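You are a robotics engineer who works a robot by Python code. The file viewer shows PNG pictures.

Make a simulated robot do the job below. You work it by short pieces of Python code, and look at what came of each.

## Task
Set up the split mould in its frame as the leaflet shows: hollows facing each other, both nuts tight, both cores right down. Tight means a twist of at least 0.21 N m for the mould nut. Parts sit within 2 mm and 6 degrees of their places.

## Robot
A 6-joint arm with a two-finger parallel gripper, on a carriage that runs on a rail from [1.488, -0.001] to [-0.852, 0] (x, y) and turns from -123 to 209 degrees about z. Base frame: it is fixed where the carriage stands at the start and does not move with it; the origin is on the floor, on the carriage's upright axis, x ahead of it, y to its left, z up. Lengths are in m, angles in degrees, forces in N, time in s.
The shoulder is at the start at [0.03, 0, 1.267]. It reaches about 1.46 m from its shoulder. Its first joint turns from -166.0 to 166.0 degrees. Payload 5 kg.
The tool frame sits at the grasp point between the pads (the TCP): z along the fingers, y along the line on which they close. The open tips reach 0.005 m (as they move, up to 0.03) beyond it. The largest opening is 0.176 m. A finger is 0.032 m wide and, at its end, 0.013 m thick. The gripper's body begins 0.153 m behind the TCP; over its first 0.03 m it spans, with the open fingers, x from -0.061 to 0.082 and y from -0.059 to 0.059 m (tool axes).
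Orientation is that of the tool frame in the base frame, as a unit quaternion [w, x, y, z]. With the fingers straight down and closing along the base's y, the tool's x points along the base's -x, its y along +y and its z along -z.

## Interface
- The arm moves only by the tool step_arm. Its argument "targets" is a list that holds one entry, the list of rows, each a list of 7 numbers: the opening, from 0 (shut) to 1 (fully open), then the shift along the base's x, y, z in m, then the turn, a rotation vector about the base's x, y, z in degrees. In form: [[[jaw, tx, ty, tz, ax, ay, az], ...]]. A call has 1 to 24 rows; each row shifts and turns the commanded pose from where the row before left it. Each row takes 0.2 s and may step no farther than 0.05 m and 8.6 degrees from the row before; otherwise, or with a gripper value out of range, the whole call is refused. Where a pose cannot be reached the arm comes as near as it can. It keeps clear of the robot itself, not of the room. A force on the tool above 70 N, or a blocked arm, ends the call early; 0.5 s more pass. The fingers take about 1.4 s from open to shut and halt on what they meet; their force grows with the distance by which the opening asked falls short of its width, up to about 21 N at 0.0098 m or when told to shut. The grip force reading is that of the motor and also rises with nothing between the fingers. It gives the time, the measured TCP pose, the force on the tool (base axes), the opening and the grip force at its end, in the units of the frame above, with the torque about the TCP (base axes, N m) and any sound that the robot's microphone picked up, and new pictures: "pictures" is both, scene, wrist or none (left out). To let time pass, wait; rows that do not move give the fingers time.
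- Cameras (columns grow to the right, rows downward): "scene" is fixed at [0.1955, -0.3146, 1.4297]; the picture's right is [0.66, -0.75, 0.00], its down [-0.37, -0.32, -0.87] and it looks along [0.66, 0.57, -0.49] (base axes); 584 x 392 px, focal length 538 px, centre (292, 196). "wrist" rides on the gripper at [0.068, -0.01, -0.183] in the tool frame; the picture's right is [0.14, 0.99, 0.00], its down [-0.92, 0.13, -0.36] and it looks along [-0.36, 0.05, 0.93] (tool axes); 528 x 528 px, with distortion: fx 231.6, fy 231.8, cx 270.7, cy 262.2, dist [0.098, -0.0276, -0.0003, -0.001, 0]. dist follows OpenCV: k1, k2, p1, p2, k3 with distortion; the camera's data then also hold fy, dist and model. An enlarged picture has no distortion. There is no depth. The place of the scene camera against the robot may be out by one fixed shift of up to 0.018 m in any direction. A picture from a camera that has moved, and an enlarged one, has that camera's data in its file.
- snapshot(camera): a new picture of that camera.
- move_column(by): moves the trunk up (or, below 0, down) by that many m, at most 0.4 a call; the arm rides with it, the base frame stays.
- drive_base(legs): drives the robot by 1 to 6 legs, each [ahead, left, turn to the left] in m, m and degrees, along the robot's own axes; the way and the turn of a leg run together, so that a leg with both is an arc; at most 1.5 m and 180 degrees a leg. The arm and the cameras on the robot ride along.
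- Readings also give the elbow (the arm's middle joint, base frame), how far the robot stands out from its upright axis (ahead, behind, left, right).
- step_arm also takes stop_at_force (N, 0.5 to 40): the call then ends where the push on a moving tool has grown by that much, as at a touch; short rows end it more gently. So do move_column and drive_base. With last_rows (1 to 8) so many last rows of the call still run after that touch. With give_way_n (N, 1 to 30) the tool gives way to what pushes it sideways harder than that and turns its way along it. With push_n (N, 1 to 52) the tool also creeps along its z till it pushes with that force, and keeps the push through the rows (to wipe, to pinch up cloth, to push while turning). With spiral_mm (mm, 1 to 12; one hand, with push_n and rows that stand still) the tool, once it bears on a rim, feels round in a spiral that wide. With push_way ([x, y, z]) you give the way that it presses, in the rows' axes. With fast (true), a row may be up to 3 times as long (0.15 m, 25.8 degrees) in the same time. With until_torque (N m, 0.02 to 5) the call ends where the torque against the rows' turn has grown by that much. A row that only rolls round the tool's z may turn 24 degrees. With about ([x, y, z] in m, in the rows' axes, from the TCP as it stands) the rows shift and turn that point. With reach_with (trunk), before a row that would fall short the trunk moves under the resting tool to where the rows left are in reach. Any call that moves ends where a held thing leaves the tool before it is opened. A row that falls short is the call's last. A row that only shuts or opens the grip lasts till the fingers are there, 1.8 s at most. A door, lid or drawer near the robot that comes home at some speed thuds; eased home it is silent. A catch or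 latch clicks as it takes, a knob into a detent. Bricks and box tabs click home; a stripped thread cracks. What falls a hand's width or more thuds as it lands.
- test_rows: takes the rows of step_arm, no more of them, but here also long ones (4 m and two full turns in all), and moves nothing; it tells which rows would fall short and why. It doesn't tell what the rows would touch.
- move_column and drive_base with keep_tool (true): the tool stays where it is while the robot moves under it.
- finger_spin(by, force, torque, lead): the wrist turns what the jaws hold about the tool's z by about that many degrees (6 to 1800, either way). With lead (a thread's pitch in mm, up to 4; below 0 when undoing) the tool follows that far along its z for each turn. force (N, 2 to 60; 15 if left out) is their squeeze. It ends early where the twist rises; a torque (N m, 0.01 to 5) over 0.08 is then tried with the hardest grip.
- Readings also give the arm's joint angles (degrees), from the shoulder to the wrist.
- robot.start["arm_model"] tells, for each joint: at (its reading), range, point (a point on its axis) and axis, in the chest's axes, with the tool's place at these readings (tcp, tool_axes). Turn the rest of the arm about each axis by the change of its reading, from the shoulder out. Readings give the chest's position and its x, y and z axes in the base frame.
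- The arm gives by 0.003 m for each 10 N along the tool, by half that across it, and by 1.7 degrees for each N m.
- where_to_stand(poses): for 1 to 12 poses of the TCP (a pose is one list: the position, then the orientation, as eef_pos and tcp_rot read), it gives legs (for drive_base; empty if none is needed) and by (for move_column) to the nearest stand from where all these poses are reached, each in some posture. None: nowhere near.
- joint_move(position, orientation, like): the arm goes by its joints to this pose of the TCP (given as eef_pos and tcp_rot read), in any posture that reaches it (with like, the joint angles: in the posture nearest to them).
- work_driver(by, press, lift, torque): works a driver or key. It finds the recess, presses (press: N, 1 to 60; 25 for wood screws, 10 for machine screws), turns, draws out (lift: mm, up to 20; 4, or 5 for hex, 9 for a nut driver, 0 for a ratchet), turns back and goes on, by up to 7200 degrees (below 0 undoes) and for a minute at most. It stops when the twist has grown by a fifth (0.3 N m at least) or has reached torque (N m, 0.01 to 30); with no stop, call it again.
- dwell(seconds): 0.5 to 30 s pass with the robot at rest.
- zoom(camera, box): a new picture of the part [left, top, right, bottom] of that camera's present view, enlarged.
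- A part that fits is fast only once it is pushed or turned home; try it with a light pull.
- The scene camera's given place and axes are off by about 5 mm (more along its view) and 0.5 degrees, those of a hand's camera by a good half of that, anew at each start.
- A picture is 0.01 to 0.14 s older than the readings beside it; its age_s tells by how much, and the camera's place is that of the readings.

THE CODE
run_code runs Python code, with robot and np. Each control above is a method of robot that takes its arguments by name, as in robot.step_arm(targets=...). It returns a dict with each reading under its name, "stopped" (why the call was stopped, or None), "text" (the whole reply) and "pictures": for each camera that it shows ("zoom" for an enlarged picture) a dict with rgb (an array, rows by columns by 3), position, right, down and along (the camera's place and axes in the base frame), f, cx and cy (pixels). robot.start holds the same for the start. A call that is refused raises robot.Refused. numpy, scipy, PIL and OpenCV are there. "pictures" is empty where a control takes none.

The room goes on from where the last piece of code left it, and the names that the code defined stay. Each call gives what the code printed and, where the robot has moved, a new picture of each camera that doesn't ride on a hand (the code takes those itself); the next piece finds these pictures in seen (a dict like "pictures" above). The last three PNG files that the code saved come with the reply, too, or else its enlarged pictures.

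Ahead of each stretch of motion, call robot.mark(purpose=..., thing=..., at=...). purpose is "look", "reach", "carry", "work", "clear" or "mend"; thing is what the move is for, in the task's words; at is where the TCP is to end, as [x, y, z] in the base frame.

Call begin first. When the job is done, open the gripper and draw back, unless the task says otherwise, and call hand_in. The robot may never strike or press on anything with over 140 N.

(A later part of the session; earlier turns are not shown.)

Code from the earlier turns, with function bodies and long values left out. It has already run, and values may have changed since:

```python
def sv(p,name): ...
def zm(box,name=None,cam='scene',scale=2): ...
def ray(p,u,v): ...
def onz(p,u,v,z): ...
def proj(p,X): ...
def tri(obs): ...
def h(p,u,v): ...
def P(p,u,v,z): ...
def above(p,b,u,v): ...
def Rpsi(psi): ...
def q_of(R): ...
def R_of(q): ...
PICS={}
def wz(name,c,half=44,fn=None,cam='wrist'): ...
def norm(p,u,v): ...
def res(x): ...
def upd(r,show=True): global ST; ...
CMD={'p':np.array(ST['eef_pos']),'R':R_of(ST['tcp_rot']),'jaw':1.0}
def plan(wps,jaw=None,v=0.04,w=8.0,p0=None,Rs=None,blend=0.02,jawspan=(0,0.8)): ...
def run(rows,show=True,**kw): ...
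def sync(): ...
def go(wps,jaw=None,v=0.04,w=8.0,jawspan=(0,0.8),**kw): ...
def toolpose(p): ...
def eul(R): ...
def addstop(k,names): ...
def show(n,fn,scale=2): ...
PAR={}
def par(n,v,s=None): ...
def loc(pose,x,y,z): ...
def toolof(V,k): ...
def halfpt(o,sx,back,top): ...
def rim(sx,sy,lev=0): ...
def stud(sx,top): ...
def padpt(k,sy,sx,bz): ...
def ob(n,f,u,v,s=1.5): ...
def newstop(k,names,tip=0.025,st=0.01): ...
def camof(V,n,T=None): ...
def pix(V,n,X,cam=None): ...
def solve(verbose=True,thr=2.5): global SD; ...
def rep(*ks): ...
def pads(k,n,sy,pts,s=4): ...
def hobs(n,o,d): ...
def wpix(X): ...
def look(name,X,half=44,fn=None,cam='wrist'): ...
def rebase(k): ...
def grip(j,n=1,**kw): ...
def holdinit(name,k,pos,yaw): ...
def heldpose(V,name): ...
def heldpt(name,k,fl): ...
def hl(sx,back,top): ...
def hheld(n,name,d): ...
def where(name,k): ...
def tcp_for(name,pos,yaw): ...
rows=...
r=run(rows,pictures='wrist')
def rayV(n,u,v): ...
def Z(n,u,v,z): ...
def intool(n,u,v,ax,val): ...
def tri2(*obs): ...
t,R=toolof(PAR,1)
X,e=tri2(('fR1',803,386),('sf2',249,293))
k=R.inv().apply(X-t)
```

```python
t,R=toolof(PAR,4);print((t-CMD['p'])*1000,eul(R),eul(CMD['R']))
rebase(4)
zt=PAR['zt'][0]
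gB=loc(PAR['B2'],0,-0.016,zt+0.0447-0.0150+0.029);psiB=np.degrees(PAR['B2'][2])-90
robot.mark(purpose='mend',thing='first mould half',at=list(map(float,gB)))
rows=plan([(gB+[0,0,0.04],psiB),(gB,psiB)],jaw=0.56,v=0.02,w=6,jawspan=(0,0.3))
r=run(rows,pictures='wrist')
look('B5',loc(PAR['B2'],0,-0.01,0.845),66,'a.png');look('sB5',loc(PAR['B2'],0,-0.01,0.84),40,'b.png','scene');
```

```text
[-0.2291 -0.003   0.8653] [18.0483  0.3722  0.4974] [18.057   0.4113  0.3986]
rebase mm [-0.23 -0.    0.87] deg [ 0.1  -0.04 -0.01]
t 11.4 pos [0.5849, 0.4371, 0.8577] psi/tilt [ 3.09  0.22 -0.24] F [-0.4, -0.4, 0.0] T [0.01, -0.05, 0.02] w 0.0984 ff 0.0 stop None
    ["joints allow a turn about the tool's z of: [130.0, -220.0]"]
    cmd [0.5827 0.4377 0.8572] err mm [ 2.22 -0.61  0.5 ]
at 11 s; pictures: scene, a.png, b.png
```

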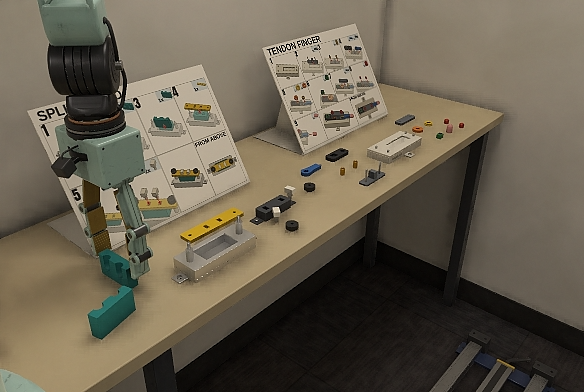

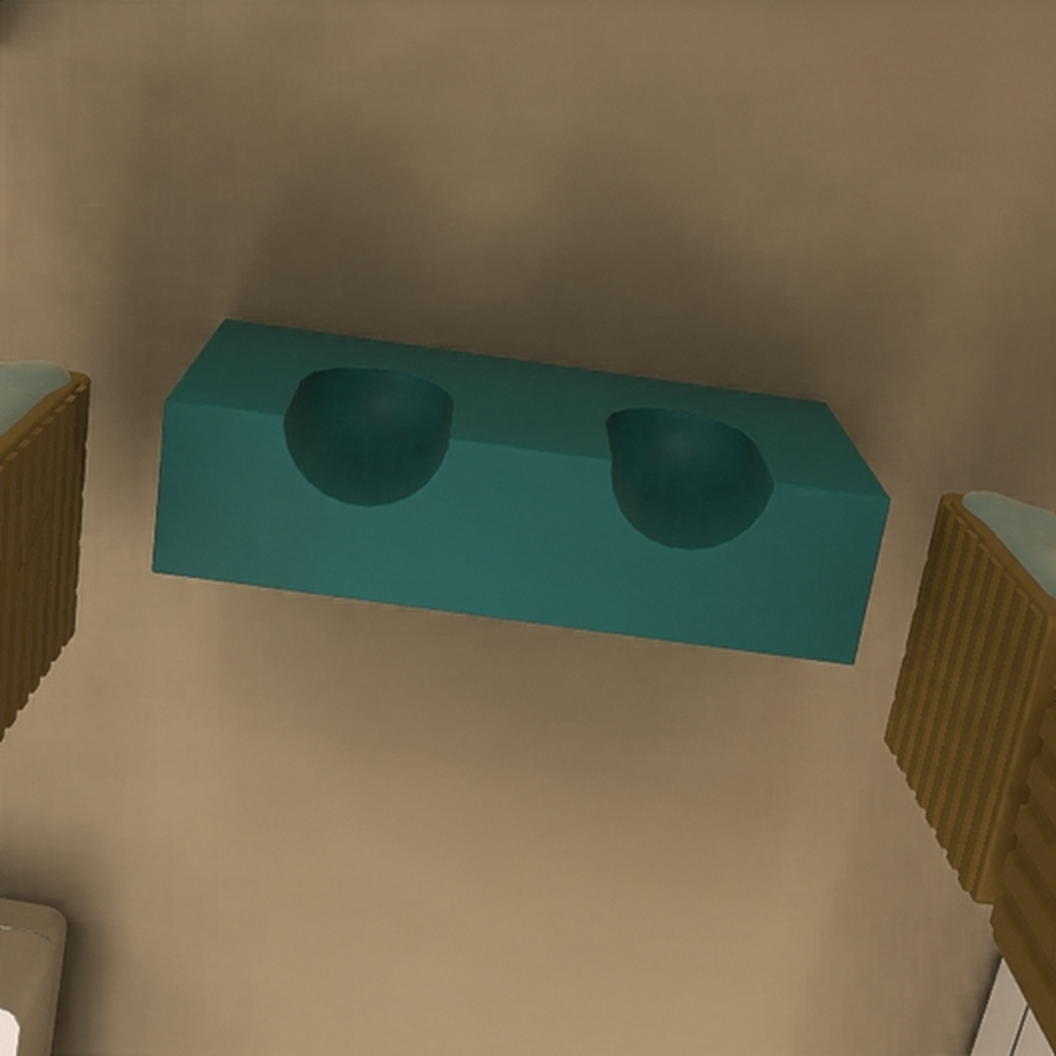

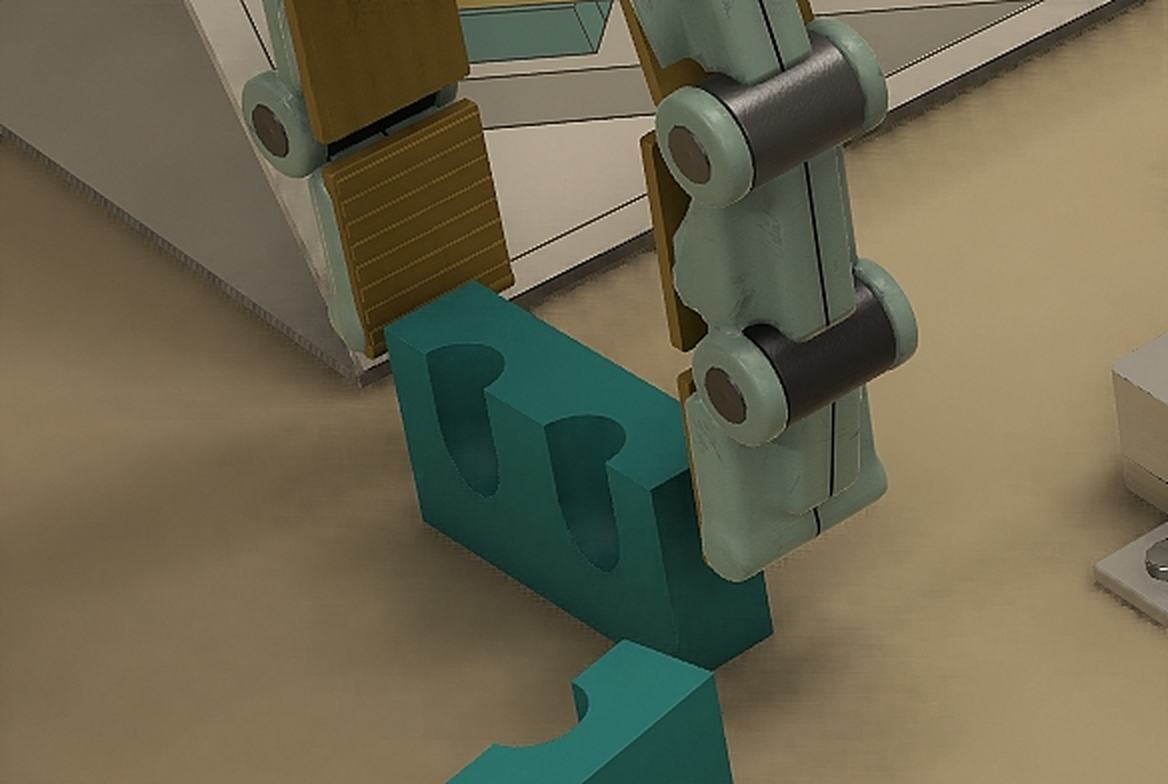

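```python
newstop(5,['B5','sB5'],.027)
hobs('B5','B2',{(1,0,1):(890,497),(-1,0,1):(165,401),(-1,1,1):(152,572),(1,1,1):(855,664),(-1,0,0):(224,319),(1,0,0):(826,403)})
pads(5,'B5',-1,[(90,378),(75,637)],3);pads(5,'B5',1,[(943,496),(885,741)],3)
pads(5,'sB5',1,[(372,359),(514,285),(329,169),(476,100)],2.5)
solve(thr=3.3);t,R=toolof(PAR,5);print(t,eul(R),(t-gB)*1000)
d=gB-t;d=np.clip(d,-.003,.003)
rows=[[0.5]+list(map(float,d))+[0,0,0],[0.3,0,0,0,0,0,0]]
r=run(rows)
look('B6a',loc(PAR['B2'],0,-0.01,0.845),66,'a.png')
r=run([[0.3,0,0,z,0,0,0] for z in (.002,.004,.004,.002)])
wz('B6',(264,250),66,'b.png');look('sB6',loc(PAR['B2'],0,-0.01,0.84),40,'c.png','scene');
```

```text
rms 0.8116629985433061 cost 106.16559123848819
[0.584 0.437 0.858] [ 3.0312  0.1549 -0.2256] [ 1.2794 -0.672   0.8198]
t 12.3 pos [0.5832, 0.4371, 0.8552] psi/tilt [ 3.09  0.22 -0.24] F [-0.7, 0.0, 0.2] T [0.0, -0.03, 0.04] w 0.08 ff 20.9 stop None
    ["joints allow a turn about the tool's z of: [130.0, -220.0]"]
    cmd [0.5814 0.4384 0.8564] err mm [ 1.8  -1.28 -1.18]
t 13.4 pos [0.5815, 0.4373, 0.8677] psi/tilt [ 3.09  0.22 -0.24] F [-0.5, 0.2, -0.4] T [0.01, -0.01, -0.04] w 0.08 ff 20.1 stop None
    ["joints allow a turn about the tool's z of: [130.0, -220.0]"]
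    cmd [0.5814 0.4384 0.8684] err mm [ 0.1  -1.08 -0.68]
at 13 s; pictures: scene, a.png, b.png, c.png
```

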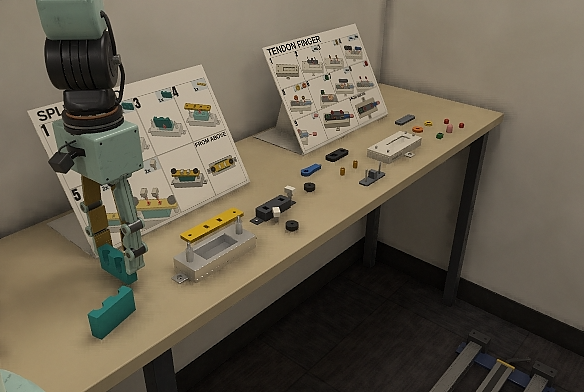

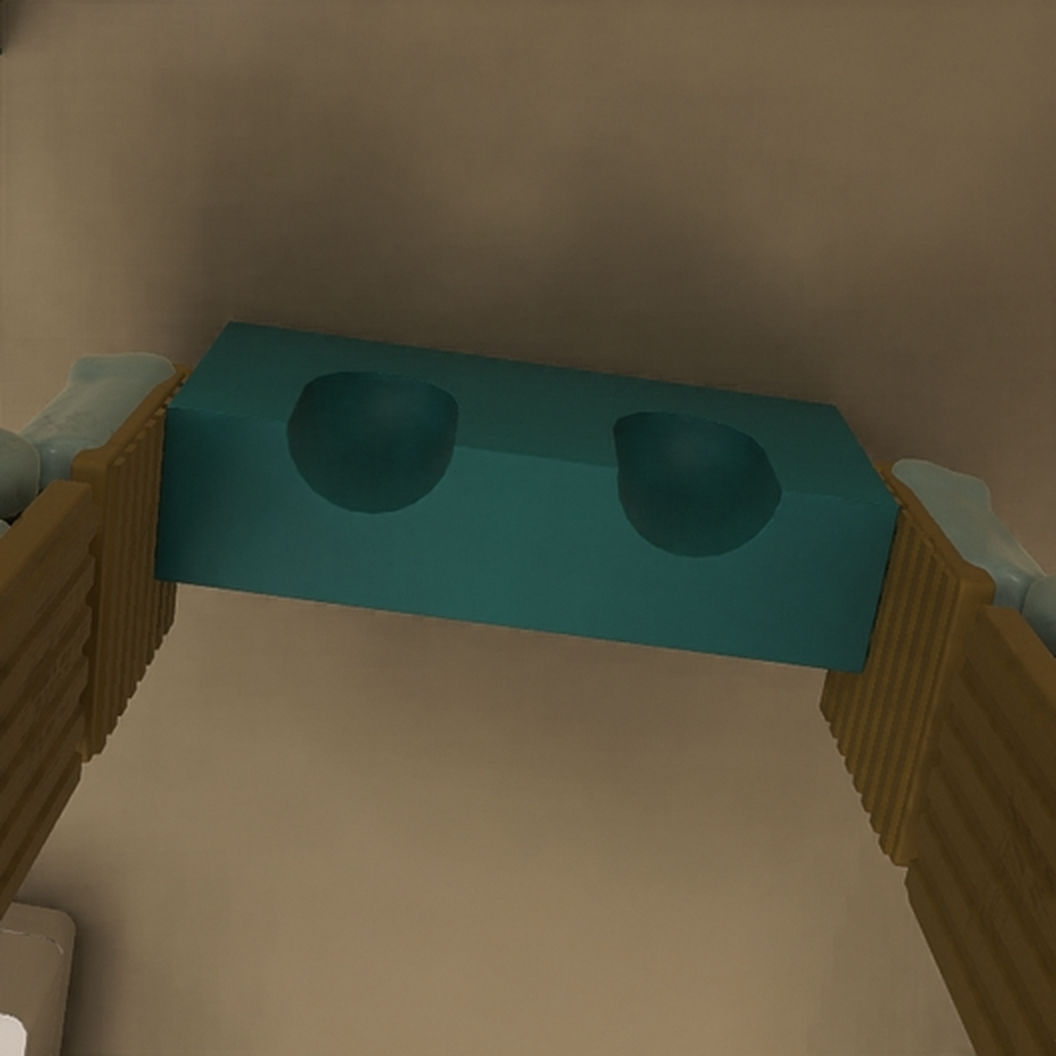

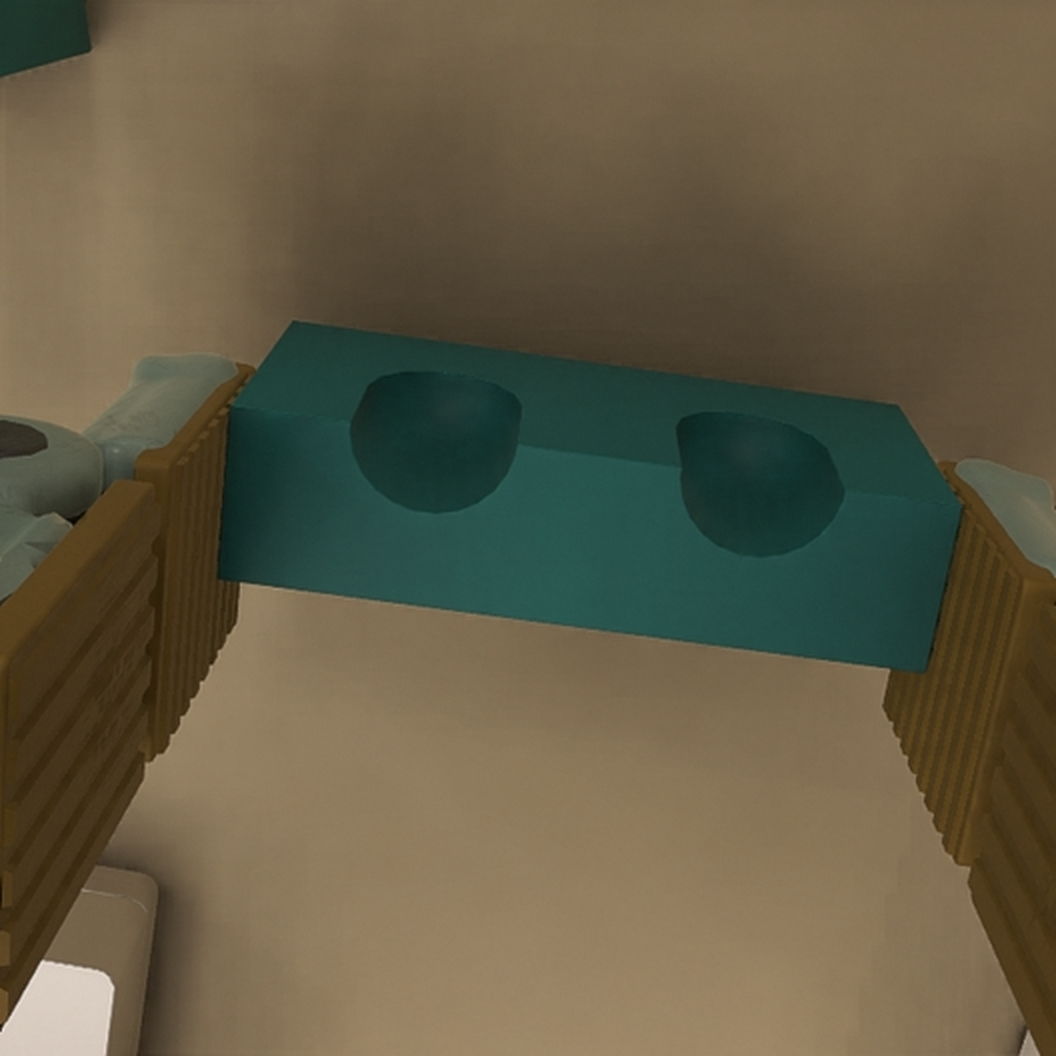

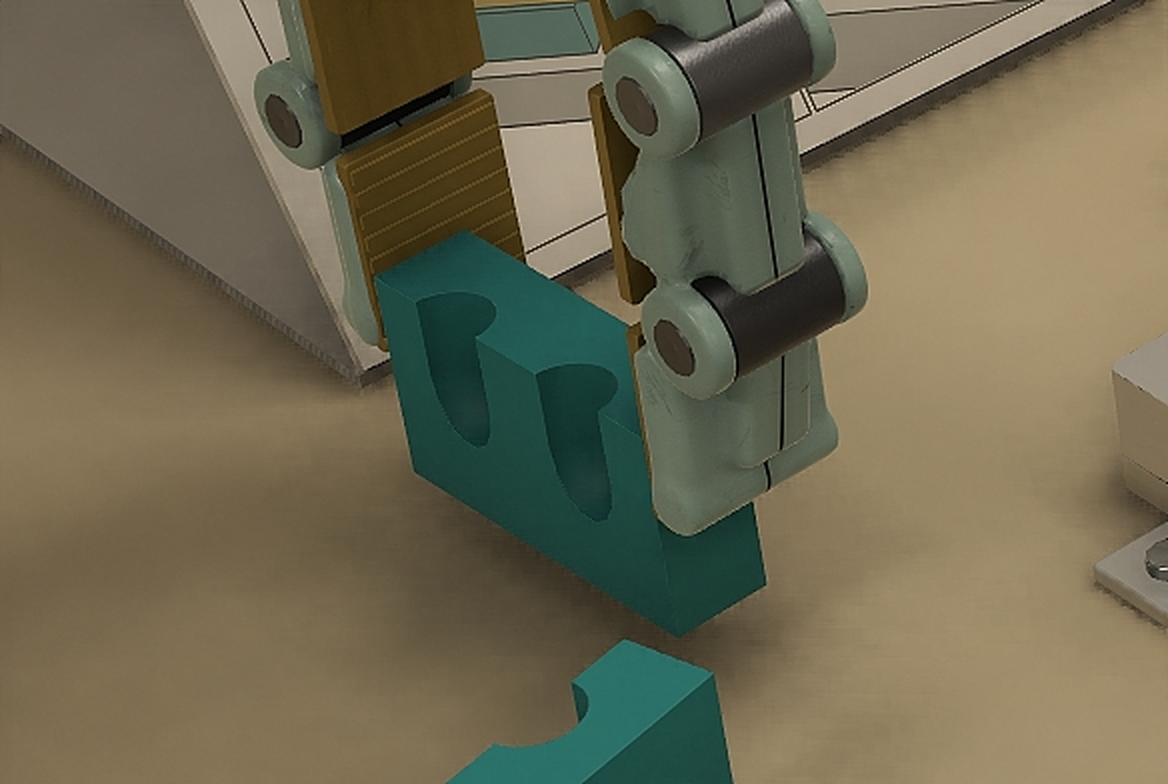

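```python
newstop(6,['B6','sB6'],.029)
t,R=toolof(PAR,6)
holdinit('hB2',6,[PAR['B2'][0],PAR['B2'][1],0.81],PAR['B2'][2])
hheld('B6','hB2',{(1,0,1):(961,504),(-1,0,1):(231,406),(-1,1,1):(218,578),(1,1,1):(926,672),(1,0,0):(898,406),(-1,0,0):(294,321)})
hheld('sB6','hB2',{(1,0,1):(375,276),(1,1,1):(465,229),(-1,1,0):(767,584),(1,0,0):(414,471),(-1,0,0):(679,638)})
solve(thr=3.3);rep('hB2');where('hB2',6);print((toolof(PAR,6)[0]-CMD['p'])*1000)
zt=PAR['zt'][0];F=PAR['F']
pe,Re=tcp_for('hB2',loc(F,0,0.0003,zt+0.0077),F[2]+np.pi)
p1,R1=tcp_for('hB2',loc(F,0,-0.002,zt+0.033),F[2]+np.pi);print(pe,p1,eul(R1))
robot.mark(purpose='carry',thing='first mould half',at=list(map(float,pe)))
c=CMD['p']
rows=plan([(c+[0.02,0,0.03],15),([0.70,0.43,p1[2]+0.012],75),([p1[0],0.405,p1[2]+0.012],R1),(p1+[0,0,0.008],R1),(p1,R1)],v=0.02,w=7)
print(len(rows),robot.test_rows(targets=[rows])['text'])
r=run(rows,pictures='wrist')
look('H7',loc(F,0,0,0.84),76,'a.png');look('sH7',loc(F,0,0,0.85),40,'b.png','scene');sv(r['pictures']['wrist'],'c.png')
```

```text
rms 0.7923641403412311 cost 109.91822377661931
hB2 [-3.25  0.86 -1.38 14.96  0.11 57.48] +- [3.44 3.6  2.29 0.23 0.19 0.88]
tool [0.5818 0.4371 0.8677] [ 3.0778  0.12   -0.2164] | obj [566.72 436.19 810.22] yaw 93.28 up [-0.04 -0.2 ]
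[ 0.3831 -1.2738 -0.7074]
[0.7375 0.3701 0.8636] [0.7375 0.3678 0.8889] [89.7804 -0.4083 -0.1872]
17 every row is in reach
t 17.3 pos [0.7378, 0.3674, 0.8907] psi/tilt [89.67 -0.65 -0.33] F [0.0, -0.9, -0.2] T [0.04, -0.05, 0.01] w 0.08 ff 20.4 stop None
    ["joints allow a turn about the tool's z of: [230.0, -120.0]"]
    cmd [0.7375 0.3678 0.8889] err mm [ 0.29 -0.44  1.76]
at 17 s; pictures: scene, a.png, b.png, c.png
```

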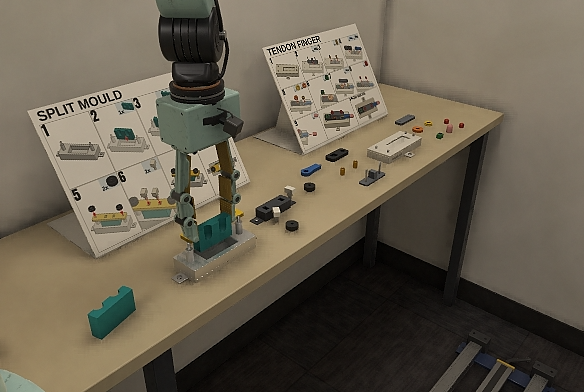

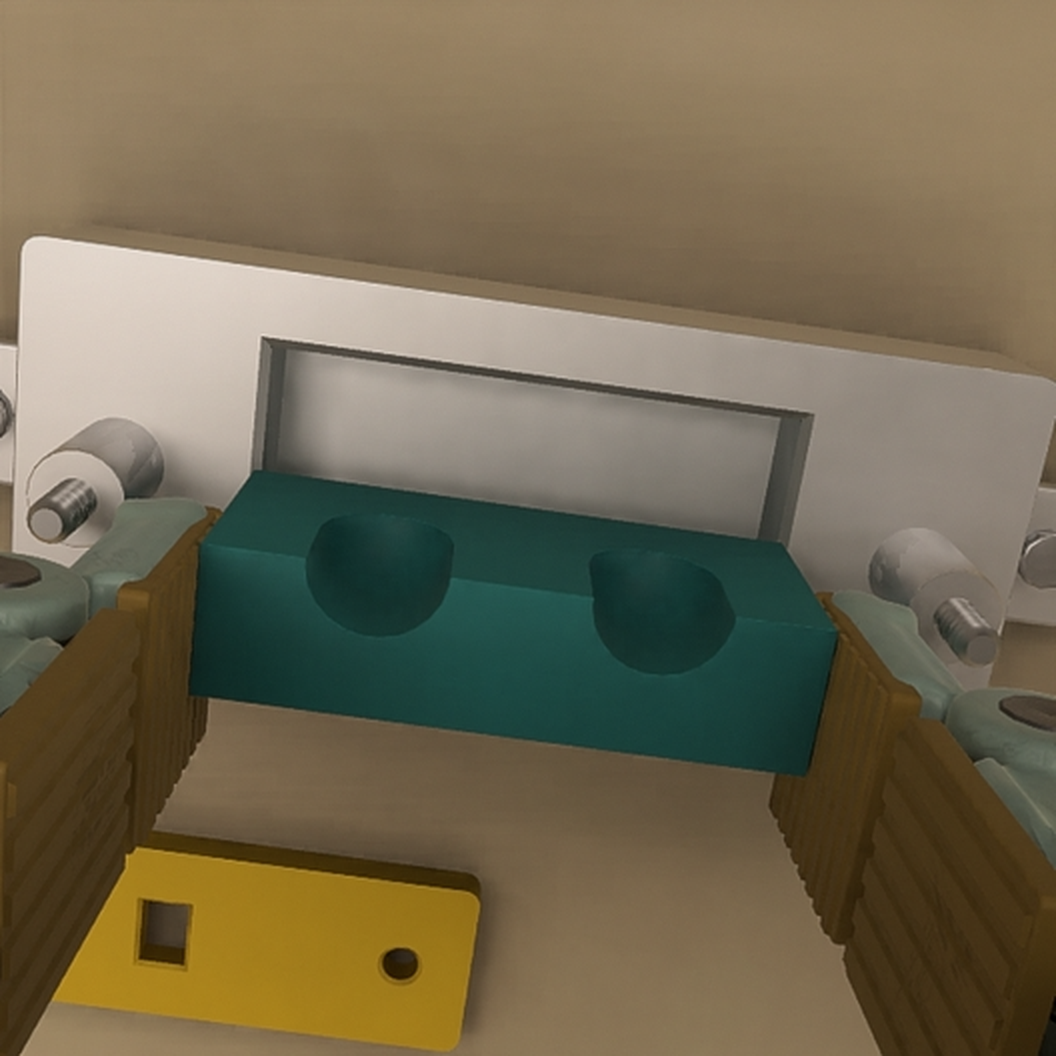

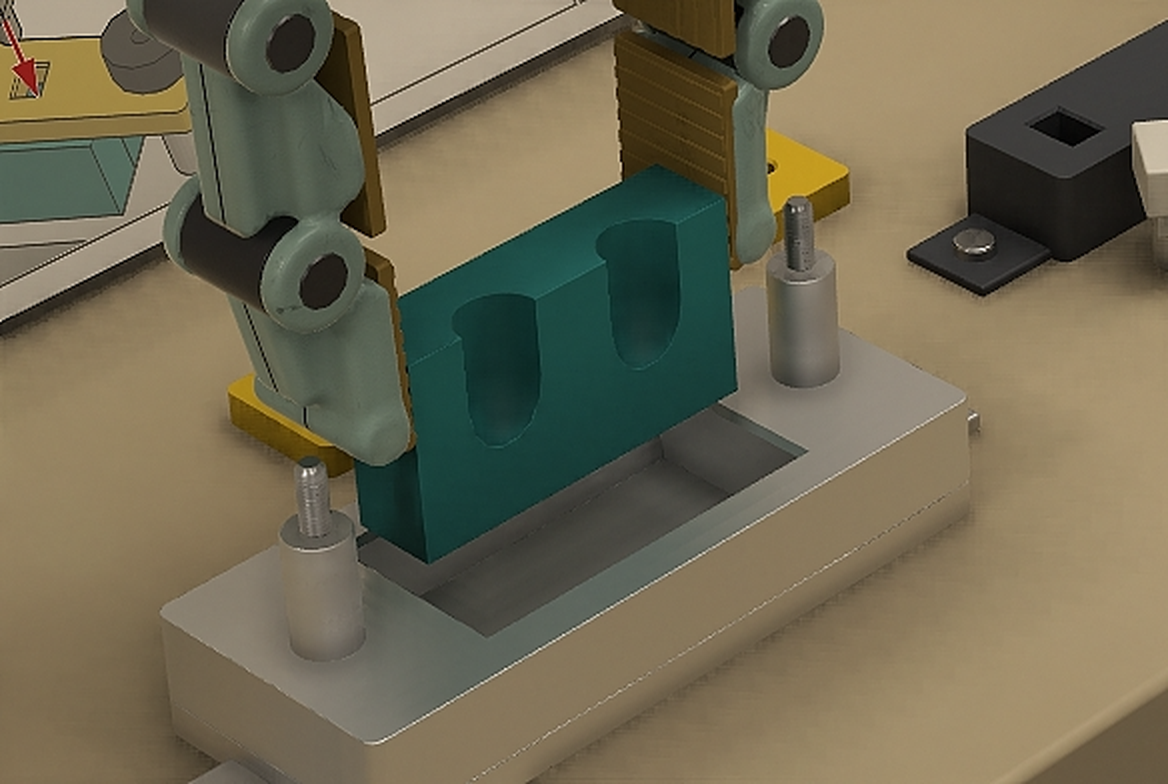

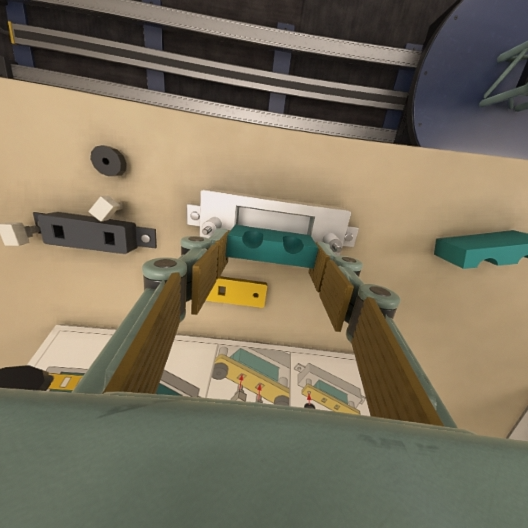

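```python
wz('N7',(104,187),50,'a.png');wz('M7',(44,232),44,'b.png')
newstop(7,['H7','sH7','N7','M7'],.029)
def fobs(n,rims={},studs={}):
    for k,uv in rims.items():ob(n,rim(*k),*uv)
    for k,uv in studs.items():ob(n,stud(*k),*uv)
fobs('H7',{(1,-1):(261,337),(-1,-1):(815,414)},{(1,1):(45,523),(-1,1):(982,647),(1,0):(75,498)})
fobs('sH7',{(-1,-1):(487,638),(1,-1):(809,451)},{(-1,1):(310,462),(1,1):(797,200),(-1,0):(317,529),(1,0):(801,266)})
hheld('H7','hB2',{(1,0,1):(838,629),(-1,0,1):(201,543),(-1,1,1):(189,694),(1,1,1):(807,776),(1,0,0):(783,544),(-1,0,0):(255,469)})
hheld('sH7','hB2',{(1,0,0):(428,565),(-1,0,0):(738,388),(1,1,0):(361,524),(-1,0,1):(725,197),(-1,1,1):(658,163)})
solve(thr=3.3);rep('wc','zt','F','Fd','half','hB2');p,Ro=where('hB2',7);print((p[:2]-PAR['F'][:2])*1000,(toolof(PAR,7)[0]-CMD['p'])*1000)
```

```text
rms 0.7679403190559388 cost 120.15045393939565
wc [-0.47  5.71 -0.53  0.95  0.18  0.71] +- [1.09 1.09 1.05 0.27 0.3  0.81]
zt [798.52] +- [0.85]
F [737.92 355.08   0.63] +- [0.3  0.29 1.43]
Fd [41.76 21.87 27.54 62.02 52.56 67.86  7.98  1.5 ] +- [0.1  0.07 0.29 0.11 0.28 0.28 0.36 0.08]
half [79.84 19.83 44.74] +- [0.12 0.05 0.13]
hB2 [-0.92  0.18 -0.46 15.08  0.1  57.1 ] +- [2.6  2.76 1.88 0.19 0.17 0.83]
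tool [0.7378 0.3673 0.8903] [89.6316 -0.5737 -0.354 ] | obj [738.2  351.84 833.27] yaw 179.78 up [-0.3   0.13]
[ 0.286  -3.2436] [ 0.3176 -0.5641  1.3324]
at 17 s; pictures: a.png, b.png
```

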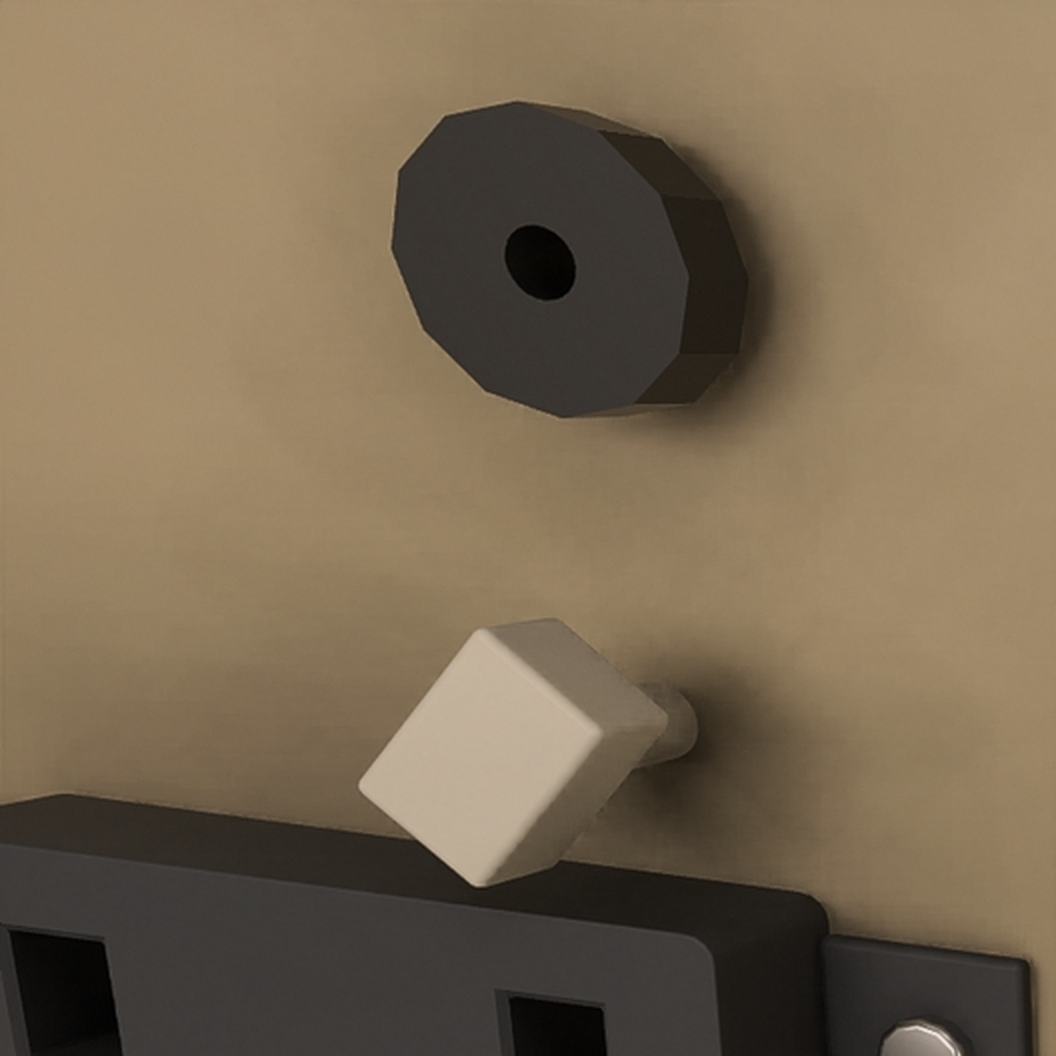

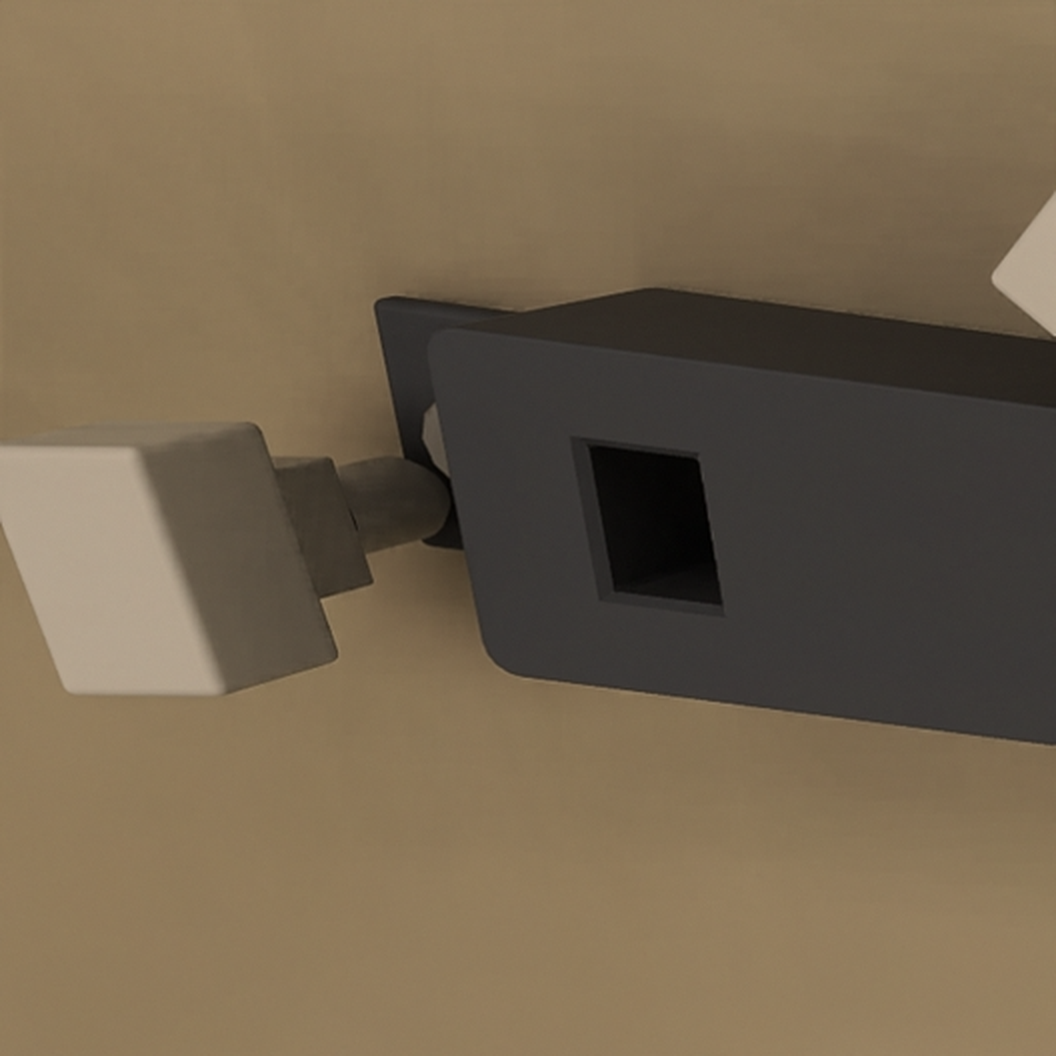

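```python
rebase(7)
zt=PAR['zt'][0];F=PAR['F']
pa,Ra=tcp_for('hB2',loc(F,0,-0.0012,zt+0.029),F[2]+np.pi)
pb,_=tcp_for('hB2',loc(F,0,-0.0006,zt+0.020),F[2]+np.pi)
pc,_=tcp_for('hB2',loc(F,0,0.0004,zt+0.0095),F[2]+np.pi)
pd,_=tcp_for('hB2',loc(F,0,0.0004,zt+0.0072),F[2]+np.pi)
def lin(pts,jaw=None):
    rows=[];p=CMD['p'];R=CMD['R'];j=CMD['jaw'] if jaw is None else jaw
    for q,Rn,n in pts:
        Rn=R if Rn is None else Rn
        rows+=[[float(j)]+list(map(float,(np.array(q)-p)/n))+list(map(float,np.degrees((Rn*R.inv()).as_rotvec())/n))]*n;p=np.array(q);R=Rn
    return rows
r=run(lin([(pa,Ra,2),(pb,Ra,3),(pc,Ra,3),(pd,Ra,2)]),stop_at_force=6)
look('H8',loc(F,0,0,0.84),84,'a.png');look('sH8',loc(F,0,0,0.85),40,'b.png','scene');print(pd)
```

```text
rebase mm [ 0.32 -0.56  1.33] deg [-0.17 -0.17 -0.15]
t 19.5 pos [0.7377, 0.3707, 0.8633] psi/tilt [90.16 -0.32  0.16] F [3.0, -1.7, 2.1] T [-0.15, -0.02, -0.04] w 0.08 ff 20.1 stop None
    ["joints allow a turn about the tool's z of: [230.0, -110.0]"]
    cmd [0.7378 0.3708 0.8628] err mm [-0.07 -0.09  0.54]
[0.7378 0.3708 0.8628]
at 20 s; pictures: scene, a.png, b.png
```

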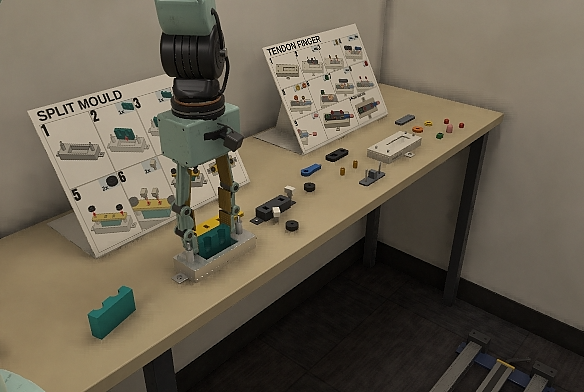

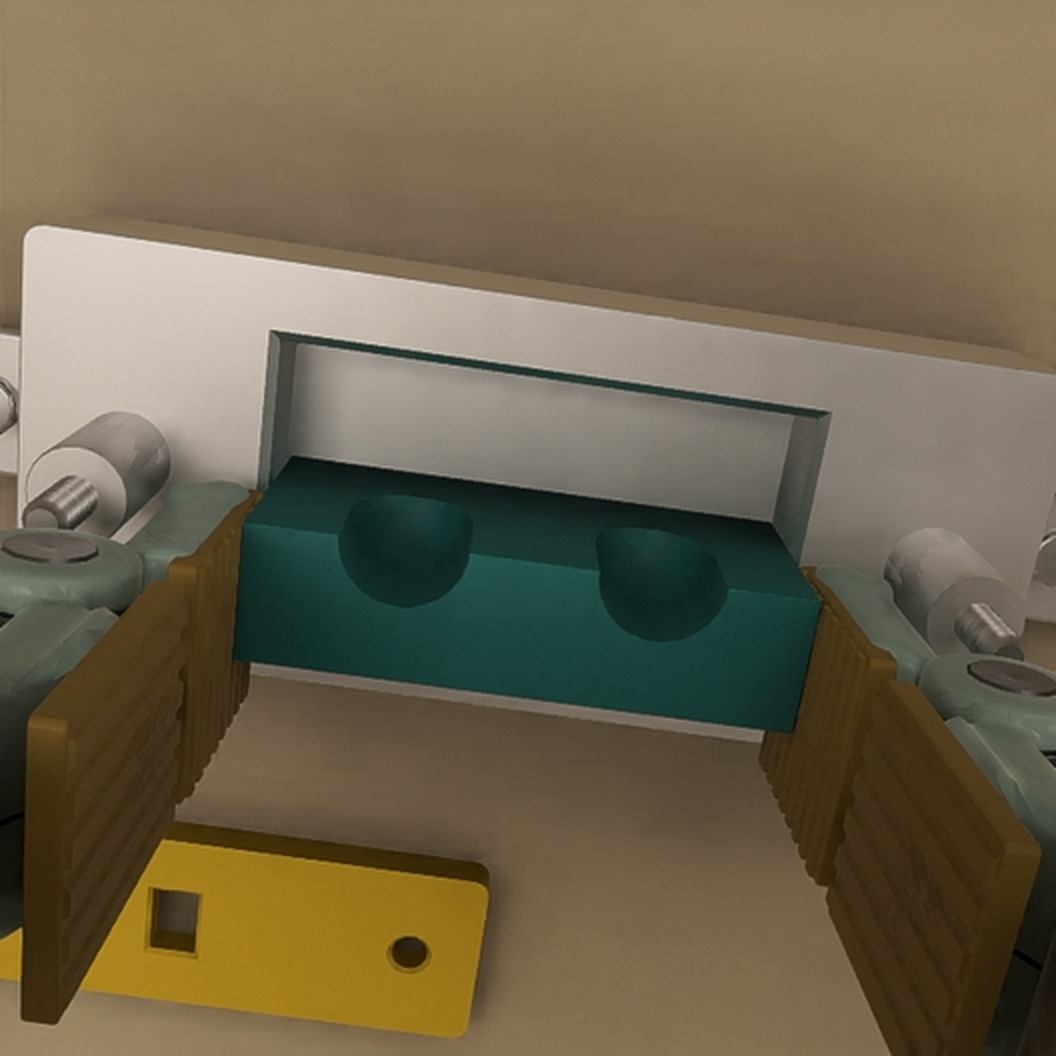

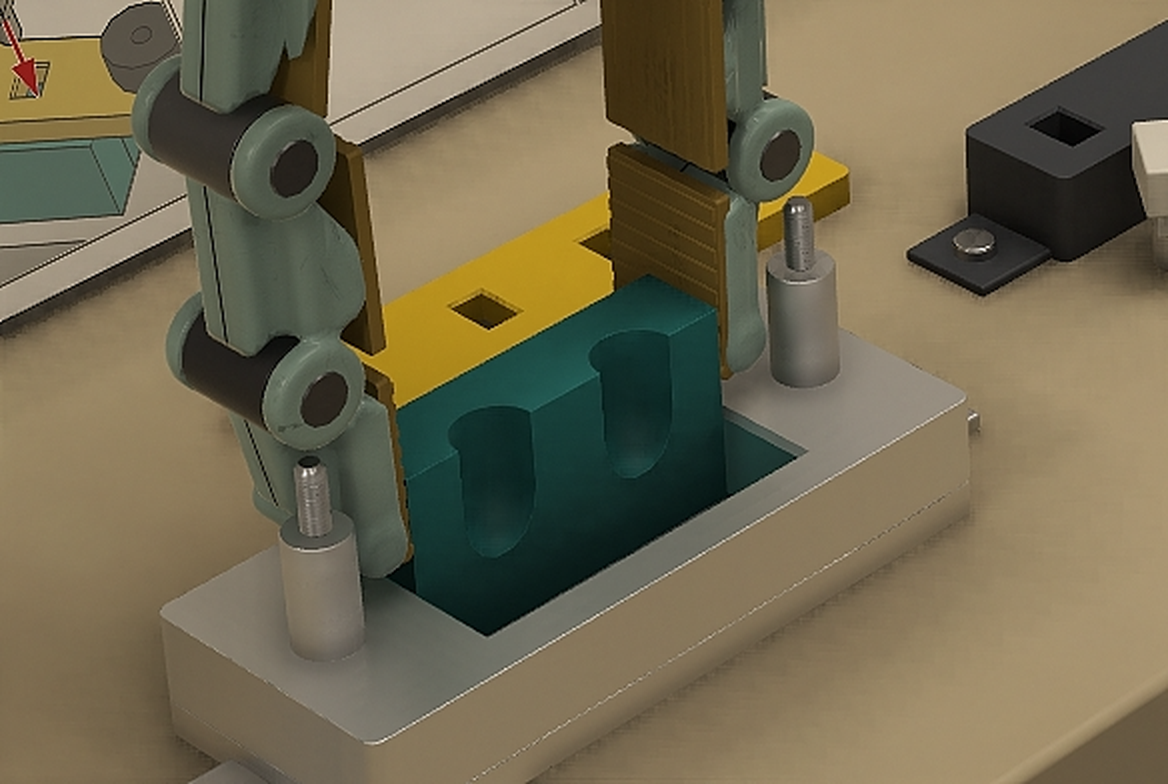

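```python
newstop(8,['H8','sH8'],.029)
fobs('H8',{(1,-1):(271,331),(-1,-1):(832,412)},{(1,0):(78,495)})
hheld('H8','hB2',{(1,0,1):(822,601),(-1,0,1):(245,523),(-1,1,1):(234,660),(1,1,1):(794,733),(1,0,0):(772,523),(-1,0,0):(293,456)})
hheld('sH8','hB2',{(-1,0,1):(716,309),(-1,1,1):(650,273)})
solve(thr=3.3);p,Ro=where('hB2',8);print((p[:2]-PAR['F'][:2])*1000,'above floor',(p[2]-PAR['zt'][0]-PAR['Fd'][6])*1000,(toolof(PAR,8)[0]-CMD['p'])*1000)
```

```text
rms 0.7563983700771828 cost 126.08053534555202
tool [0.7374 0.3707 0.8635] [90.09   -0.2767  0.0776] | obj [737.54 355.66 806.4 ] yaw -179.75 up [-0.01 -0.28]
[-0.3197  0.5238] above floor -0.11112233728307816 [-0.3764 -0.1179  0.7392]
at 20 s; pictures: none, as the robot has not moved
```

```python
c=CMD['p'].copy()
robot.mark(purpose='clear',thing='first mould half',at=list(map(float,c+[0,0,0.04])))
r=run([[0.477,0,0,0,0,0,0]])
r=run(lin([(c+[0,0.0015,0.006],None,1),(c+[0,0.002,0.02],None,1),(c+[0,0.002,0.042],None,1)]))
look('H9',loc(F,0,0,0.84),76,'a.png');look('sH9',loc(F,0,0,0.85),40,'b.png','scene');
```

```text
t 21.1 pos [0.7378, 0.3708, 0.8632] psi/tilt [90.16 -0.32  0.  ] F [0.4, 0.4, -0.6] T [-0.04, -0.04, 0.0] w 0.0839 ff 0.1 stop None
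    ['mean force: [0.72, -0.26, -0.06]', "joints allow a turn about the tool's z of: [230.0, -110.0]"]
    cmd [0.7378 0.3708 0.8628] err mm [0.03 0.01 0.44]
t 22.2 pos [0.7376, 0.3721, 0.905] psi/tilt [90.08 -0.4   0.08] F [0.2, 0.0, -0.8] T [-0.02, 0.03, -0.03] w 0.0839 ff 0.1 stop None
    ["joints allow a turn about the tool's z of: [230.0, -110.0]"]
    cmd [0.7378 0.3728 0.9048] err mm [-0.17 -0.69  0.24]
at 22 s; pictures: scene, a.png, b.png
```

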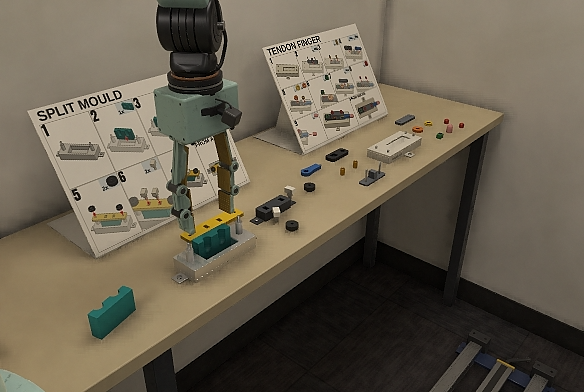

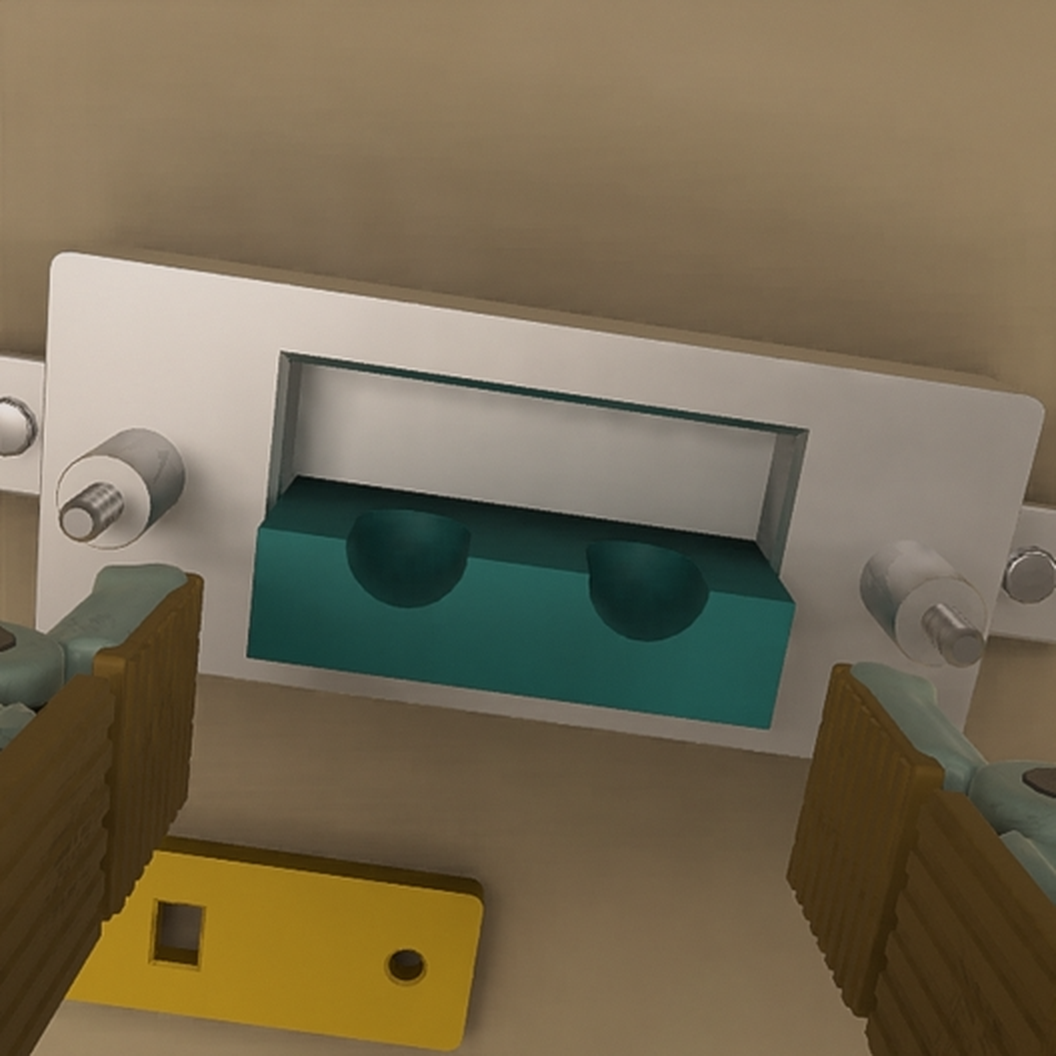

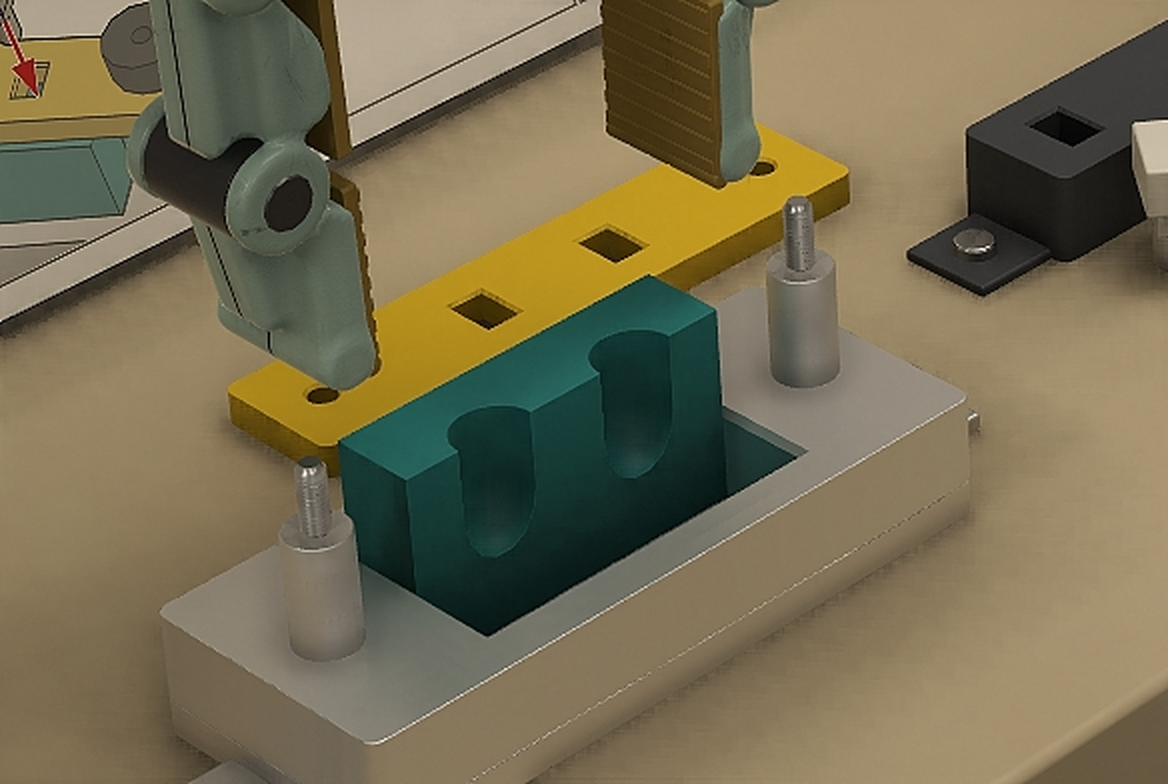

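```python
newstop(9,['H9','sH9'],.029)
par('Bp',[F[0],F[1],np.pi],1)
def placedpt(o,sx,back,top): return lambda V,T:loc(V[o],sx*V['half'][0]/2,-back*V['half'][1],V['zt'][0]+V['Fd'][6]+top*V['half'][2])
def pobs(n,o,d):
    for k,uv in d.items(): ob(n,placedpt(o,*k),*uv)
fobs('H9',{(1,-1):(280,351),(-1,-1):(810,429)},{(1,1):(78,523),(-1,1):(964,648),(1,0):(103,501)})
pobs('H9','Bp',{(1,0,1):(795,603),(-1,0,1):(258,527),(-1,1,1):(247,657),(1,1,1):(769,729),(1,0,0):(756,542),(-1,0,0):(299,476)})
pobs('sH9','Bp',{(1,0,1):(407,480),(-1,0,1):(717,308),(-1,1,1):(650,273),(1,1,1):(338,440)})
pads(9,'H9',-1,[(203,576),(187,745)],3);pads(9,'H9',1,[(834,665),(787,877)],3)
pads(9,'sH9',-1,[(721,188),(606,133)],2.5)
solve(thr=3.3);rep('F','Bp','A','tip9','zt')
zt=PAR['zt'][0]
gA=loc(PAR['A'],0,-0.0175,zt+0.0447-0.0165+0.029);psiA=np.degrees(PAR['A'][2])+90;print(gA,psiA)
robot.mark(purpose='reach',thing='second mould half',at=list(map(float,gA)))
c=CMD['p']
rows=plan([([0.62,0.355,0.912],97),(gA+[0.003,0,0.045],psiA),(gA+[0,0,0.025],psiA),(gA,psiA)],jaw=0.56,v=0.03,jawspan=(0,0.6))
print(len(rows),robot.test_rows(targets=[rows])['text'])
r=run(rows)
look('A10',loc(PAR['A'],0,-0.015,0.845),66,'a.png');look('sA10',loc(PAR['A'],0,-0.01,0.84),42,'b.png','scene');
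```

```text
rms 1.1137305459592797 cost 166.7444622794084
  big 1 fL0 (695, 648) [ -3.3071 -13.3106]
  big 207 H9 (187, 745) [-1.4521 51.2567]
F [737.78 355.13   1.04] +- [0.24 0.24 1.3 ]
Bp [ 737.34  355.54 3143.6 ] +- [0.26 0.27 2.52]
A [503.03 354.29 251.53] +- [0.31 0.27 1.46]
tip9 [28.21  0.02 -0.05] +- [0.86 0.26 0.28]
zt [798.55] +- [0.83]
[0.5074 0.3373 0.8558] 104.41185124991287
11 every row is in reach
t 25.9 pos [0.5086, 0.335, 0.8545] psi/tilt [104.38   0.02   0.16] F [-0.7, 0.6, -0.7] T [0.01, 0.01, -0.03] w 0.0991 ff 0.0 stop None
    ["joints allow a turn about the tool's z of: [230.0, -110.0]"]
    cmd [0.5074 0.3373 0.8558] err mm [ 1.22 -2.34 -1.25]
at 26 s; pictures: scene, a.png, b.png
```

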